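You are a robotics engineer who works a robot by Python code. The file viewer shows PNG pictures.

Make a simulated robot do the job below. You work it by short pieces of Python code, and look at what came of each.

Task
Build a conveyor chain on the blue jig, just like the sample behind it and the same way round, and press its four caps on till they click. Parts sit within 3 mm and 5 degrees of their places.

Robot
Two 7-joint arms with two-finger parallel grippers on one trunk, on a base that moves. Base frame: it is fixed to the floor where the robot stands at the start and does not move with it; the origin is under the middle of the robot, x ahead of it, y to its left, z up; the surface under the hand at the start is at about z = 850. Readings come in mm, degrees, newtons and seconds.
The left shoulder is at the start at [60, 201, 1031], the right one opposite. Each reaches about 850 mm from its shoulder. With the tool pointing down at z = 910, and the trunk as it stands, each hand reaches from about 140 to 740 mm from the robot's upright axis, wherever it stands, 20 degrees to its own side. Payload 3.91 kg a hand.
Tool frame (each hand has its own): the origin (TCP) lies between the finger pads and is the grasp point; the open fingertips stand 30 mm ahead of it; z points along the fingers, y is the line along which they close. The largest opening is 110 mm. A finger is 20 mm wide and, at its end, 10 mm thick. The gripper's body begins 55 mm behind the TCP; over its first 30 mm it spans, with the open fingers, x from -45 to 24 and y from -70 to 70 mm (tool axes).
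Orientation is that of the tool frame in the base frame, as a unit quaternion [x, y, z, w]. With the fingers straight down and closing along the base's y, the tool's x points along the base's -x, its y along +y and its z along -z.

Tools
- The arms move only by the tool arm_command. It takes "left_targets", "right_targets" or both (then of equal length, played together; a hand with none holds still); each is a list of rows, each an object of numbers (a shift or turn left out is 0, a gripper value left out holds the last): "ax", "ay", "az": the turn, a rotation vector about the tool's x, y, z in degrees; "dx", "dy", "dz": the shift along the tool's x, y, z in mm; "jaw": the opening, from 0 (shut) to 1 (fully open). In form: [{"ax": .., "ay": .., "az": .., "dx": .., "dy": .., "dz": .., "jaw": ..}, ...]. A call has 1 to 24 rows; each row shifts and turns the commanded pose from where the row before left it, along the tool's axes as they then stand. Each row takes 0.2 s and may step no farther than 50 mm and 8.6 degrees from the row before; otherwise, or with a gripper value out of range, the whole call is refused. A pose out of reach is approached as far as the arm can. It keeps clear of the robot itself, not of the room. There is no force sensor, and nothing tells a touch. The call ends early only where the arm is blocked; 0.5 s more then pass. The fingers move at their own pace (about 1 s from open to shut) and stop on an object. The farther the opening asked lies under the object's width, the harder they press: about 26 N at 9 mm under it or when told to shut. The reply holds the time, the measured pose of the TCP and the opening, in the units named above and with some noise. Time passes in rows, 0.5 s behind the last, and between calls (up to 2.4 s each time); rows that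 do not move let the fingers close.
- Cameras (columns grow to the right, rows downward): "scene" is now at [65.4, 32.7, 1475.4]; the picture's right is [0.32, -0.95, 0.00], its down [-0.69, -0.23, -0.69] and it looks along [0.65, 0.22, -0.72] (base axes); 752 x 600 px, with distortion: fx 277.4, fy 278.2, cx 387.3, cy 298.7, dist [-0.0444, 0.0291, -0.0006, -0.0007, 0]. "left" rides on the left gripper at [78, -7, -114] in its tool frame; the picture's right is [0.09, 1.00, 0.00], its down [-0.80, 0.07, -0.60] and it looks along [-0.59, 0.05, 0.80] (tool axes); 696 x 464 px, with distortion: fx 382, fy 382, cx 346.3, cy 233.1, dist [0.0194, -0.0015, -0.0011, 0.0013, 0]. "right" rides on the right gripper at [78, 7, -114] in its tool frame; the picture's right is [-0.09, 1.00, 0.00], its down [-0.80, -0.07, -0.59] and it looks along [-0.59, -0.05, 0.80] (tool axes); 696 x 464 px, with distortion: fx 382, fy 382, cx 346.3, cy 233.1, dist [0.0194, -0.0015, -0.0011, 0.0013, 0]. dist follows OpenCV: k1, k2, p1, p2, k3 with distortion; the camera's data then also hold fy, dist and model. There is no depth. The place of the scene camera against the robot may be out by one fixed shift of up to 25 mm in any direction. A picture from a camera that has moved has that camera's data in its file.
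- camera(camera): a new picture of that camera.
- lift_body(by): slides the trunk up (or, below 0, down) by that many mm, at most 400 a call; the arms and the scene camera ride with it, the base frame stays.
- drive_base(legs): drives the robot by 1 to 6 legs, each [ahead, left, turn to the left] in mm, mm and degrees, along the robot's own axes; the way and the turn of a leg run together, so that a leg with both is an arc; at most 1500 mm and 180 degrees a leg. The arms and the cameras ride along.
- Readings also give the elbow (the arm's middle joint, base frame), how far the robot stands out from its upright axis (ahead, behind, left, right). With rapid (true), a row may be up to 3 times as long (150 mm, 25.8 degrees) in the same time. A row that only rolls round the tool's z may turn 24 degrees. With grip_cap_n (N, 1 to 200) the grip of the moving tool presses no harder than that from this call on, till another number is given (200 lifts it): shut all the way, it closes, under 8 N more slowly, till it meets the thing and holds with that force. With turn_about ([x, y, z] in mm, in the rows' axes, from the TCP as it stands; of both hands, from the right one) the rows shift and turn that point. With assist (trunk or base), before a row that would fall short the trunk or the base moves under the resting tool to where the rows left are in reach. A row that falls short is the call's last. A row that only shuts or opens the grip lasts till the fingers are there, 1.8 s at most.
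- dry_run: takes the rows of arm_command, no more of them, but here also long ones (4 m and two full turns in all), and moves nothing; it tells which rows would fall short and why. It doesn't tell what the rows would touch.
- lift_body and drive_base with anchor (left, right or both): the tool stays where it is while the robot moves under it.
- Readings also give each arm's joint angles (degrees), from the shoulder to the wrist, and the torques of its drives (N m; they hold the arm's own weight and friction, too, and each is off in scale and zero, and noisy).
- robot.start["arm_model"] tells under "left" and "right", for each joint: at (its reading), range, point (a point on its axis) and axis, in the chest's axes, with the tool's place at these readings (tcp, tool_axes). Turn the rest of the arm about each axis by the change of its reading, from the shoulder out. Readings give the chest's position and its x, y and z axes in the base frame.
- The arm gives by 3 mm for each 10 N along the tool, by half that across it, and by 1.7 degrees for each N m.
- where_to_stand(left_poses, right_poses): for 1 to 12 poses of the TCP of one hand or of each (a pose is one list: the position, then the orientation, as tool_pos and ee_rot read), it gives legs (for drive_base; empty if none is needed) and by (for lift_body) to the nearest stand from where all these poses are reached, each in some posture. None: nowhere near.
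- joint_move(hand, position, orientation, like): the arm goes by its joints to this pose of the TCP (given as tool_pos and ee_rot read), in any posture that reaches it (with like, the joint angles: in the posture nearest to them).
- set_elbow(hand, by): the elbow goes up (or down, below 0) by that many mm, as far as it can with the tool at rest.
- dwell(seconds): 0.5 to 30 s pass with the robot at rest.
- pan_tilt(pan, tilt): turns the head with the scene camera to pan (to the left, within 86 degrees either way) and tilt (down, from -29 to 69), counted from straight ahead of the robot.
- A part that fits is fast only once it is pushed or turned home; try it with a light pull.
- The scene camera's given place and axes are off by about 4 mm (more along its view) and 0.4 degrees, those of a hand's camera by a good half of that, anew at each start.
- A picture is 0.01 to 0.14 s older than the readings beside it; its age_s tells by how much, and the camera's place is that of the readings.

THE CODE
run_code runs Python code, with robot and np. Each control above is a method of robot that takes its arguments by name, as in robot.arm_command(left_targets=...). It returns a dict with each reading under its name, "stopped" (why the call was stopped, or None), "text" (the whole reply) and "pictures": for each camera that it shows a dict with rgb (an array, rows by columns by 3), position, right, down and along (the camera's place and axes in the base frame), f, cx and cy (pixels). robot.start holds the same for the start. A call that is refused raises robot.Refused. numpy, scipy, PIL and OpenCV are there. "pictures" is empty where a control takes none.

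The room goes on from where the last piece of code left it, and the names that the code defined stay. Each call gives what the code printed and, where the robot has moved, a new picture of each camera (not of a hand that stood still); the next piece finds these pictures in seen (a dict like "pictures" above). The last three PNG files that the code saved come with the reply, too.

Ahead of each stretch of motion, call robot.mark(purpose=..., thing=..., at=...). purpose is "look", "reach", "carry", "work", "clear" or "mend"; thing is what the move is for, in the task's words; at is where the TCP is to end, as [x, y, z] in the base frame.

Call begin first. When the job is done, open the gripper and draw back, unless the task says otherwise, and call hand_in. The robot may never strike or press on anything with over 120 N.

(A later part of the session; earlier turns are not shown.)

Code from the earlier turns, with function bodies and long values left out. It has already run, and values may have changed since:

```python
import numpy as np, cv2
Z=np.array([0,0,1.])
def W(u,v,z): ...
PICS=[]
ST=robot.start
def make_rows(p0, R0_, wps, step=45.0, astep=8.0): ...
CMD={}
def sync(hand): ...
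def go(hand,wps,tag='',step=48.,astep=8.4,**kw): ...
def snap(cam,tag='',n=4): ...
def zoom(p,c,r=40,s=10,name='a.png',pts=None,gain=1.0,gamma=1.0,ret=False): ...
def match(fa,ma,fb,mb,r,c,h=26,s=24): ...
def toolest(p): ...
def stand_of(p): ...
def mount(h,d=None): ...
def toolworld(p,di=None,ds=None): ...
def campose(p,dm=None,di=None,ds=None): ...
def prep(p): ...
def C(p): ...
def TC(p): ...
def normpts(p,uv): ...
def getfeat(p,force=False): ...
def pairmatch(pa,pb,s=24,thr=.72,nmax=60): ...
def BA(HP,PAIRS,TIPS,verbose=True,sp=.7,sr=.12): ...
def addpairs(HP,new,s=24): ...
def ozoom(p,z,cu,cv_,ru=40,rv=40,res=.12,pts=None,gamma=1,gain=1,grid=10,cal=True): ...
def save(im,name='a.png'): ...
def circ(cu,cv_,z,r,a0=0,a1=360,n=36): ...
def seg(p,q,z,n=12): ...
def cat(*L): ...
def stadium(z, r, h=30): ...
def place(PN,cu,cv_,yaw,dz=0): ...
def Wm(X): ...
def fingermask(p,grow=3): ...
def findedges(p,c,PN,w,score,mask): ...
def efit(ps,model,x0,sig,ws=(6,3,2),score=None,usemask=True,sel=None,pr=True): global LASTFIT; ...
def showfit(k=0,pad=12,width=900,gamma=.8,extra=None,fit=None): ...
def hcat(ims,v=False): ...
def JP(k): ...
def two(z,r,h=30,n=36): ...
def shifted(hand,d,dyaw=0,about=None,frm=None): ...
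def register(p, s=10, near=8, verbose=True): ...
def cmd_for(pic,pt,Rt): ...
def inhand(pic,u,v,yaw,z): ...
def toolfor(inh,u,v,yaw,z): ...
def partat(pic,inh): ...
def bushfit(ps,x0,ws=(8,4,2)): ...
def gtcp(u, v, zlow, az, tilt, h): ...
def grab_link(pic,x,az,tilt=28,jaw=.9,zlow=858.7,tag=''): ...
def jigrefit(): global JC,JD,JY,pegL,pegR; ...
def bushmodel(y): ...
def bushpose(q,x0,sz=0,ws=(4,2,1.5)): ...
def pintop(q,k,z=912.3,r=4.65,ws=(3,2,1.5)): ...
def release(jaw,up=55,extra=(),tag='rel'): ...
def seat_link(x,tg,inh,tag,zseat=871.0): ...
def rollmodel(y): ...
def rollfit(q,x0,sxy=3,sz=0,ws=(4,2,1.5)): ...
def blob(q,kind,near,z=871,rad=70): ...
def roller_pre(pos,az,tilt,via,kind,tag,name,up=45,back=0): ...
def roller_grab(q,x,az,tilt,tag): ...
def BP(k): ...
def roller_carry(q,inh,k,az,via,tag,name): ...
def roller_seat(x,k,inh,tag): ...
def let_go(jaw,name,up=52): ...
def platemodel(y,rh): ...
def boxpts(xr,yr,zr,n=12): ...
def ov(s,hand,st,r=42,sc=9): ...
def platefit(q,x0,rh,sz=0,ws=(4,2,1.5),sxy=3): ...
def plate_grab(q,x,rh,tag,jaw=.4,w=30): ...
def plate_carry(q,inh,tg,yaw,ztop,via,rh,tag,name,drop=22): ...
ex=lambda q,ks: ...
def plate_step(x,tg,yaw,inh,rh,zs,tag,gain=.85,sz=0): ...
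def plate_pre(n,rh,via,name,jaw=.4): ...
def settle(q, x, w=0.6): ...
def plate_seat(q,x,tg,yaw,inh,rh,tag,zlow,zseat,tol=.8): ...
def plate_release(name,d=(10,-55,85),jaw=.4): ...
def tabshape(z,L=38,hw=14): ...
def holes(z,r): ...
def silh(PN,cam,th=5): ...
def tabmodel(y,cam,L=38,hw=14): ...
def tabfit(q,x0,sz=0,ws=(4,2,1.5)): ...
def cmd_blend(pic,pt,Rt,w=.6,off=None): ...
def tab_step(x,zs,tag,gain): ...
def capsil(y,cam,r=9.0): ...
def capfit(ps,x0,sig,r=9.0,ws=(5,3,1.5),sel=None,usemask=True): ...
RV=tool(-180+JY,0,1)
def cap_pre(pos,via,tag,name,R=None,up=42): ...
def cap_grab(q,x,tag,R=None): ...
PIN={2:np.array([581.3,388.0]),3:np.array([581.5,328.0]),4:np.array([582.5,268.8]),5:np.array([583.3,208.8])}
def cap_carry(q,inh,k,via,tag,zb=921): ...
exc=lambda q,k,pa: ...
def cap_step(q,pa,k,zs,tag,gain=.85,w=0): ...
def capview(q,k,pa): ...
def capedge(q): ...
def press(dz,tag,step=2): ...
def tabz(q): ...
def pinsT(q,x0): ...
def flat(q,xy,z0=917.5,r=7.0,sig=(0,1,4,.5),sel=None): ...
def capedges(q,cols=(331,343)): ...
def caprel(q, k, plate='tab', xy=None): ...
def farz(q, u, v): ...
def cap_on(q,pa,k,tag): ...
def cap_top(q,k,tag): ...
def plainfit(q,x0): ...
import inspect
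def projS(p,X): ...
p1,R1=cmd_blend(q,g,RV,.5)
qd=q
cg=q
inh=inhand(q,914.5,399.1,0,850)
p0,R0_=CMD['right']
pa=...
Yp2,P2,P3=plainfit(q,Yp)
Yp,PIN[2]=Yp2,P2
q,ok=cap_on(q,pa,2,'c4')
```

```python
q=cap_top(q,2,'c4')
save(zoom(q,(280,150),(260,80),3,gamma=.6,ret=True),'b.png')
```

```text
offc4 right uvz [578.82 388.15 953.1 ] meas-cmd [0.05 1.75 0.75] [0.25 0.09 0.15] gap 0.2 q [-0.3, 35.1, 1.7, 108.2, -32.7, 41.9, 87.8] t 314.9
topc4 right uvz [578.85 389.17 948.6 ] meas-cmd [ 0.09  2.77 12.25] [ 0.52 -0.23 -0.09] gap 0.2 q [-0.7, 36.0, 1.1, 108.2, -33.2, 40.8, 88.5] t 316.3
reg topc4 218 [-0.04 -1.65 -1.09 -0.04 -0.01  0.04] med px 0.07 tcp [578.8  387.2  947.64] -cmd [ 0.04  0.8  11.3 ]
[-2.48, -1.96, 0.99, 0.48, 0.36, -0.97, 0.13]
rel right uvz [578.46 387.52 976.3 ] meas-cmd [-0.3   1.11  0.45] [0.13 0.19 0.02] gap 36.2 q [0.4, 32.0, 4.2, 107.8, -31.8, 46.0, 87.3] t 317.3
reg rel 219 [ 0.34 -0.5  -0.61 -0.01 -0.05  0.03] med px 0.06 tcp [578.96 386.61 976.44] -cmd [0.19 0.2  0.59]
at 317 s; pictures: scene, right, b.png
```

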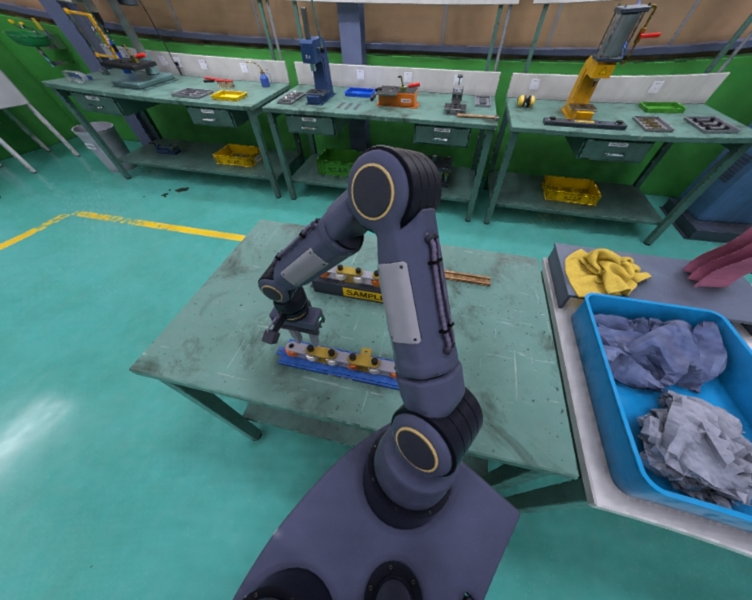

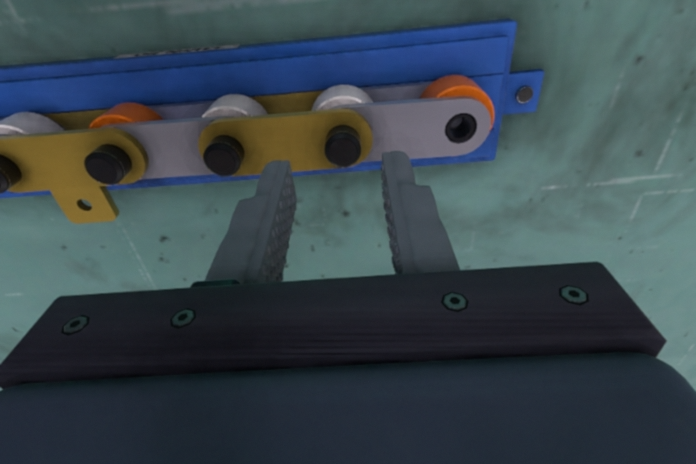

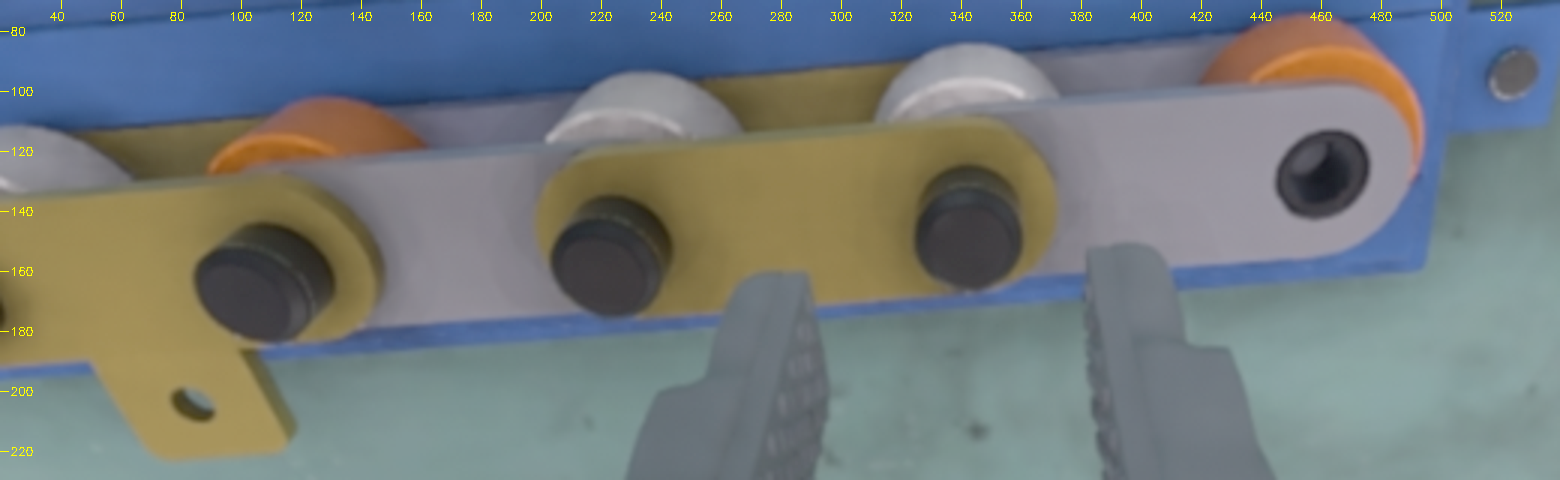

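```python
g=W(570,305,1090)
wps=[(W(577,372,1015),RV,1.0),(g,RV,1.0,42)]
t=robot.dry_run(right_targets=make_rows(*CMD['right'],wps,step=300,astep=30))['text']; print(t); assert t.startswith('every row')
robot.mark(purpose='clear',thing='finished conveyor chain',at=list(map(float,g)))
go('right',wps,'end'); qe=snap('right','end',n=8); register(qe)
save(ozoom(qe,904,585,298,55,200,res=.26,gamma=.7,grid=20),'a.png')
save(zoom(qe,(340,90),(250,70),3,gamma=.65,ret=True),'b.png')
```

```text
every row is in reach
end right uvz [ 570.21  305.21 1091.5 ] meas-cmd [0.21 0.21 1.5 ] [ 0.07  0.36 -0.03] gap 109.8 q [1.1, 7.2, 6.7, 115.3, -23.4, 61.6, 78.1] t 318.8
reg end 314 [-0.5  -0.3  -0.7   0.02 -0.07  0.04] med px 0.05 tcp [ 570.42  304.6  1091.46] -cmd [ 0.42 -0.4   1.46]
at 319 s; pictures: scene, right, a.png, b.png
```

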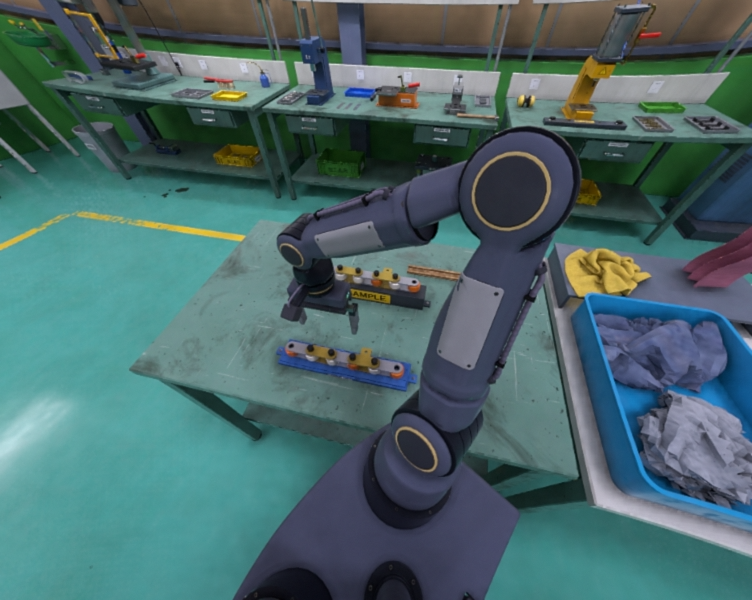

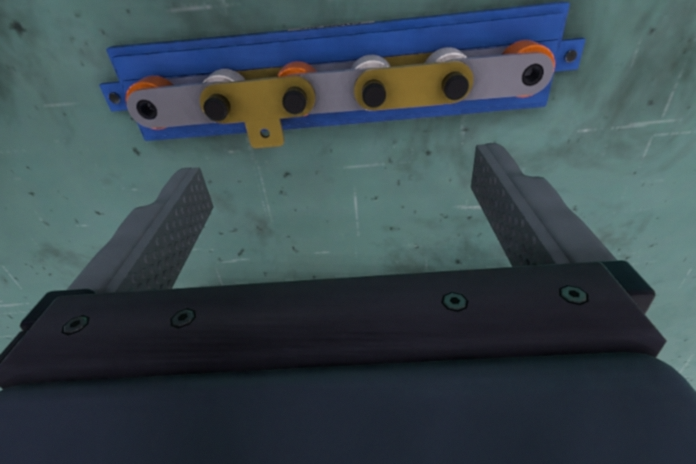

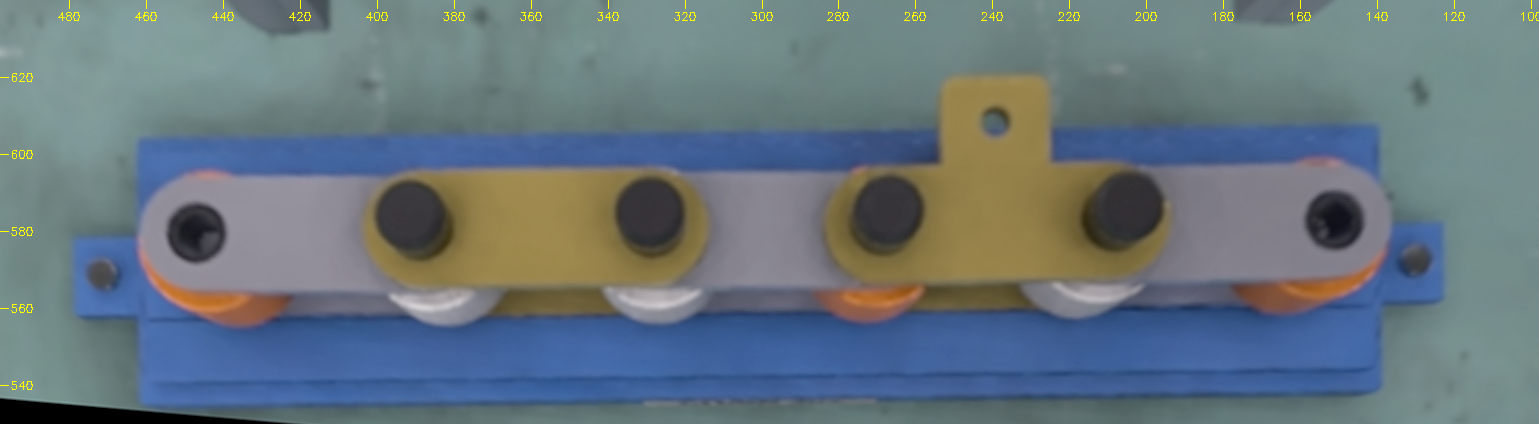

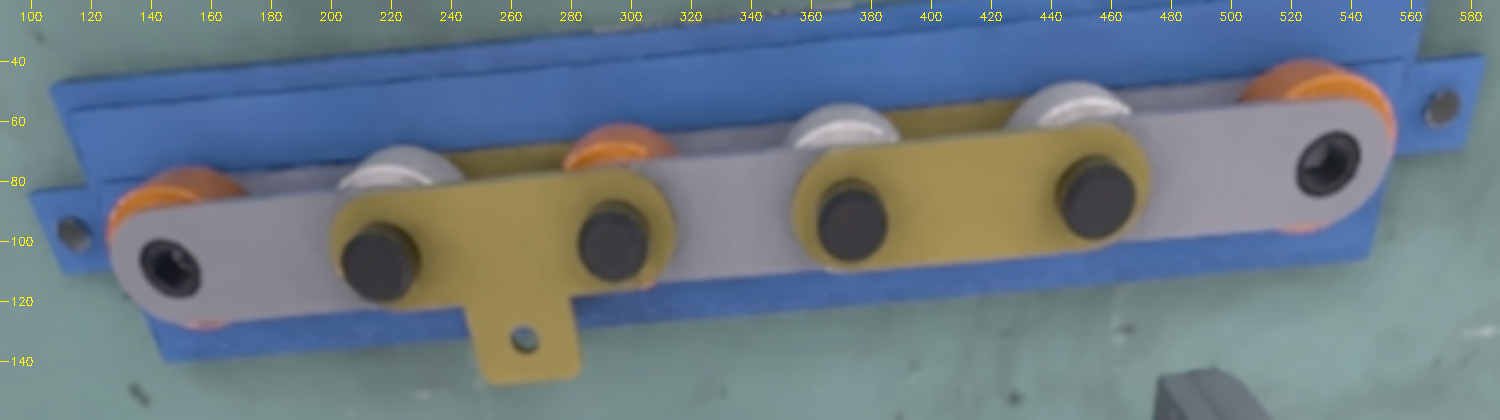

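```python
res=[]
for k in (2,3,4,5):
    y=capfit(qe,[PIN[k][0],PIN[k][1],914.6,904.6],[2,2,2,0,.1],r=8.9,ws=(3,2,1.5)); res.append(y)
res=np.array(res); print(res.round(2))
a=np.polyfit(res[:,1],res[:,0],1); print('line',a,np.degrees(a[0]),'resid',(res[:,0]-np.polyval(a,res[:,1])).round(2),'pitch',np.diff(res[:,1]).round(2))
for v0,u0 in ((448,579.5),(149,583)):
    y=efit(qe,lambda y:circ(y[0],y[1],901,7.9,n=48),[u0,v0],[3,3],ws=(4,2,1.5),score=(1,1,1)); print('end bush',y,'off line',round(y[0]-np.polyval(a,y[1]),2))
s=snap('scene','final',n=8)
old=[p for p in PICS if p.get('tag')=='s9'][-1]
save(hcat([zoom(old,(368,285),(75,30),8,ret=True),zoom(s,(368,285),(75,30),8,ret=True),zoom(s,(345,362),(75,30),8,ret=True)],True),'a.png')
print(ST['right_finger_gap'],ST['left_finger_gap'])
```

```text
fit [580.94 388.74 914.67 904.6    8.85] sd [0.12 0.11 0.59 0.   0.08] n 48 med 0.05
fit [581.67 328.55 915.01 904.6    8.82] sd [0.14 0.09 0.73 0.   0.08] n 48 med 0.07
fit [582.19 268.63 914.89 904.6    8.84] sd [0.13 0.1  0.67 0.   0.08] n 48 med 0.06
fit [583.3  208.43 914.59 904.6    8.86] sd [0.11 0.13 0.52 0.   0.08] n 48 med 0.05
[[580.94 388.74 914.67 904.6    8.85]
 [581.67 328.55 915.01 904.6    8.82]
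 [582.19 268.63 914.89 904.6    8.84]
 [583.3  208.43 914.59 904.6    8.86]]
line [ -0.01 585.8 ] -0.724645044453231 resid [ 0.05  0.02 -0.21  0.13] pitch [-60.19 -59.92 -60.2 ]
fit [580.38 448.35] sd [0.08 0.08] n 48 med 0.1
end bush [580.38 448.35] off line 0.25
fit [583.72 149.51] sd [0.08 0.09] n 48 med 0.17
end bush [583.72 149.51] off line -0.19
109.8 109.9
at 319 s; pictures: a.png
```

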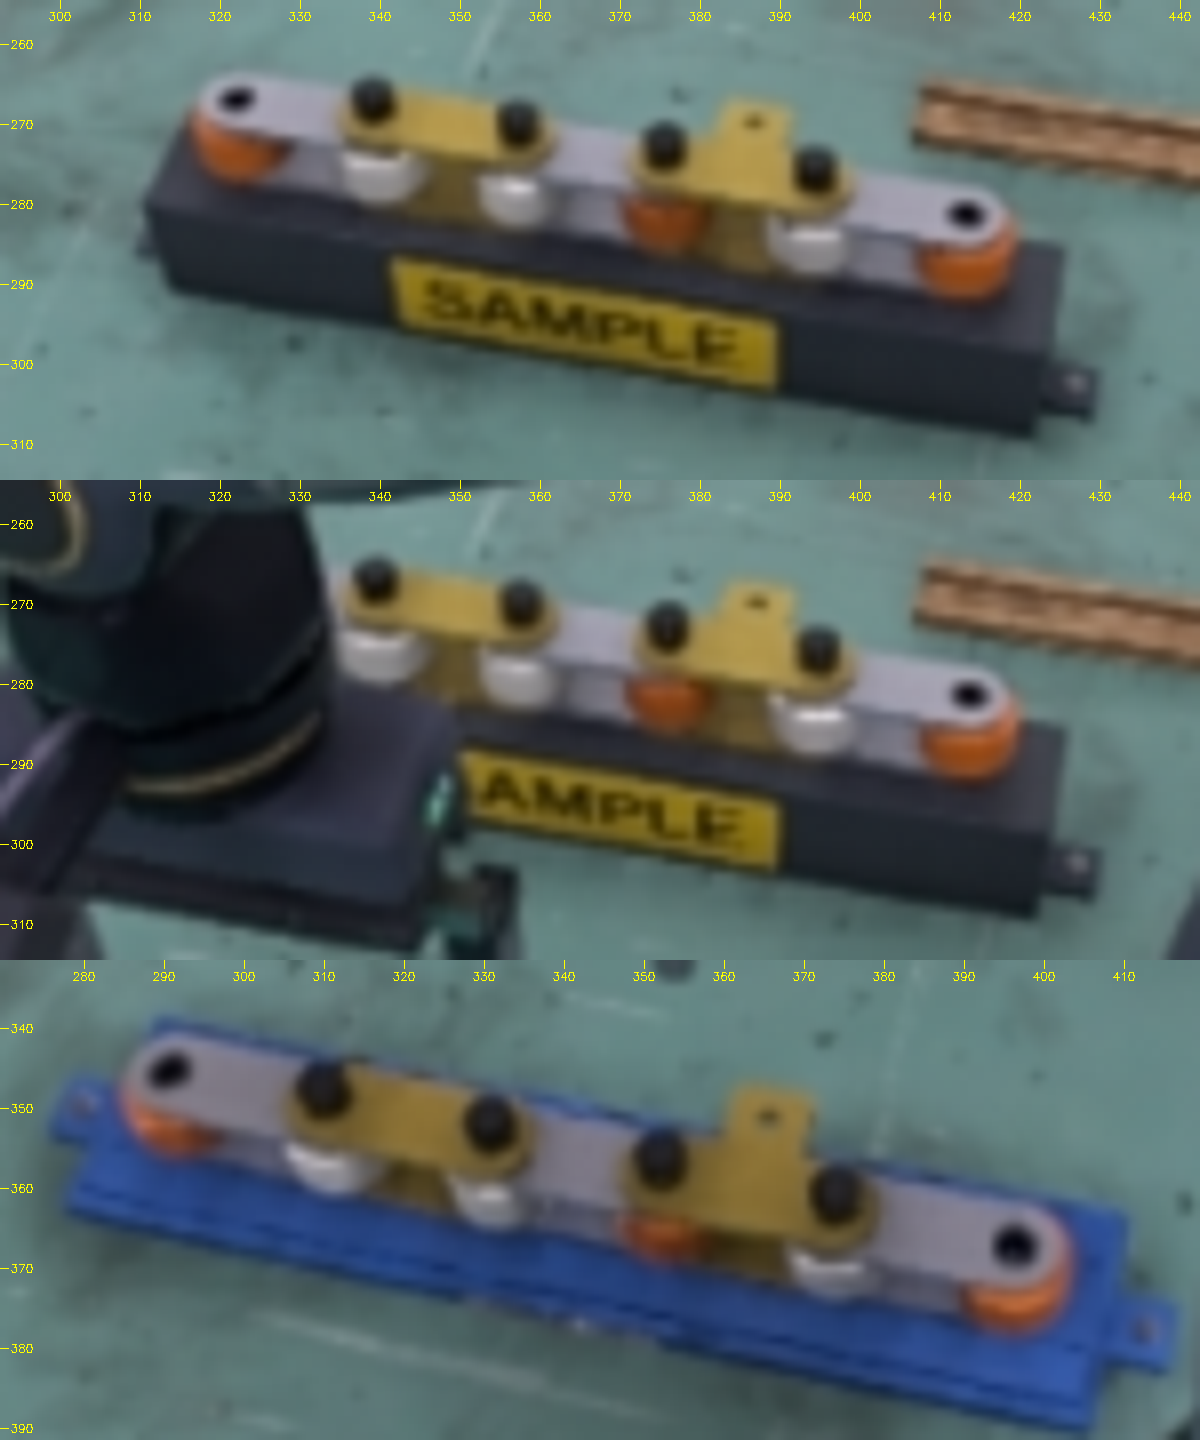

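Request:
hand_in()

```text
Handed in.
```

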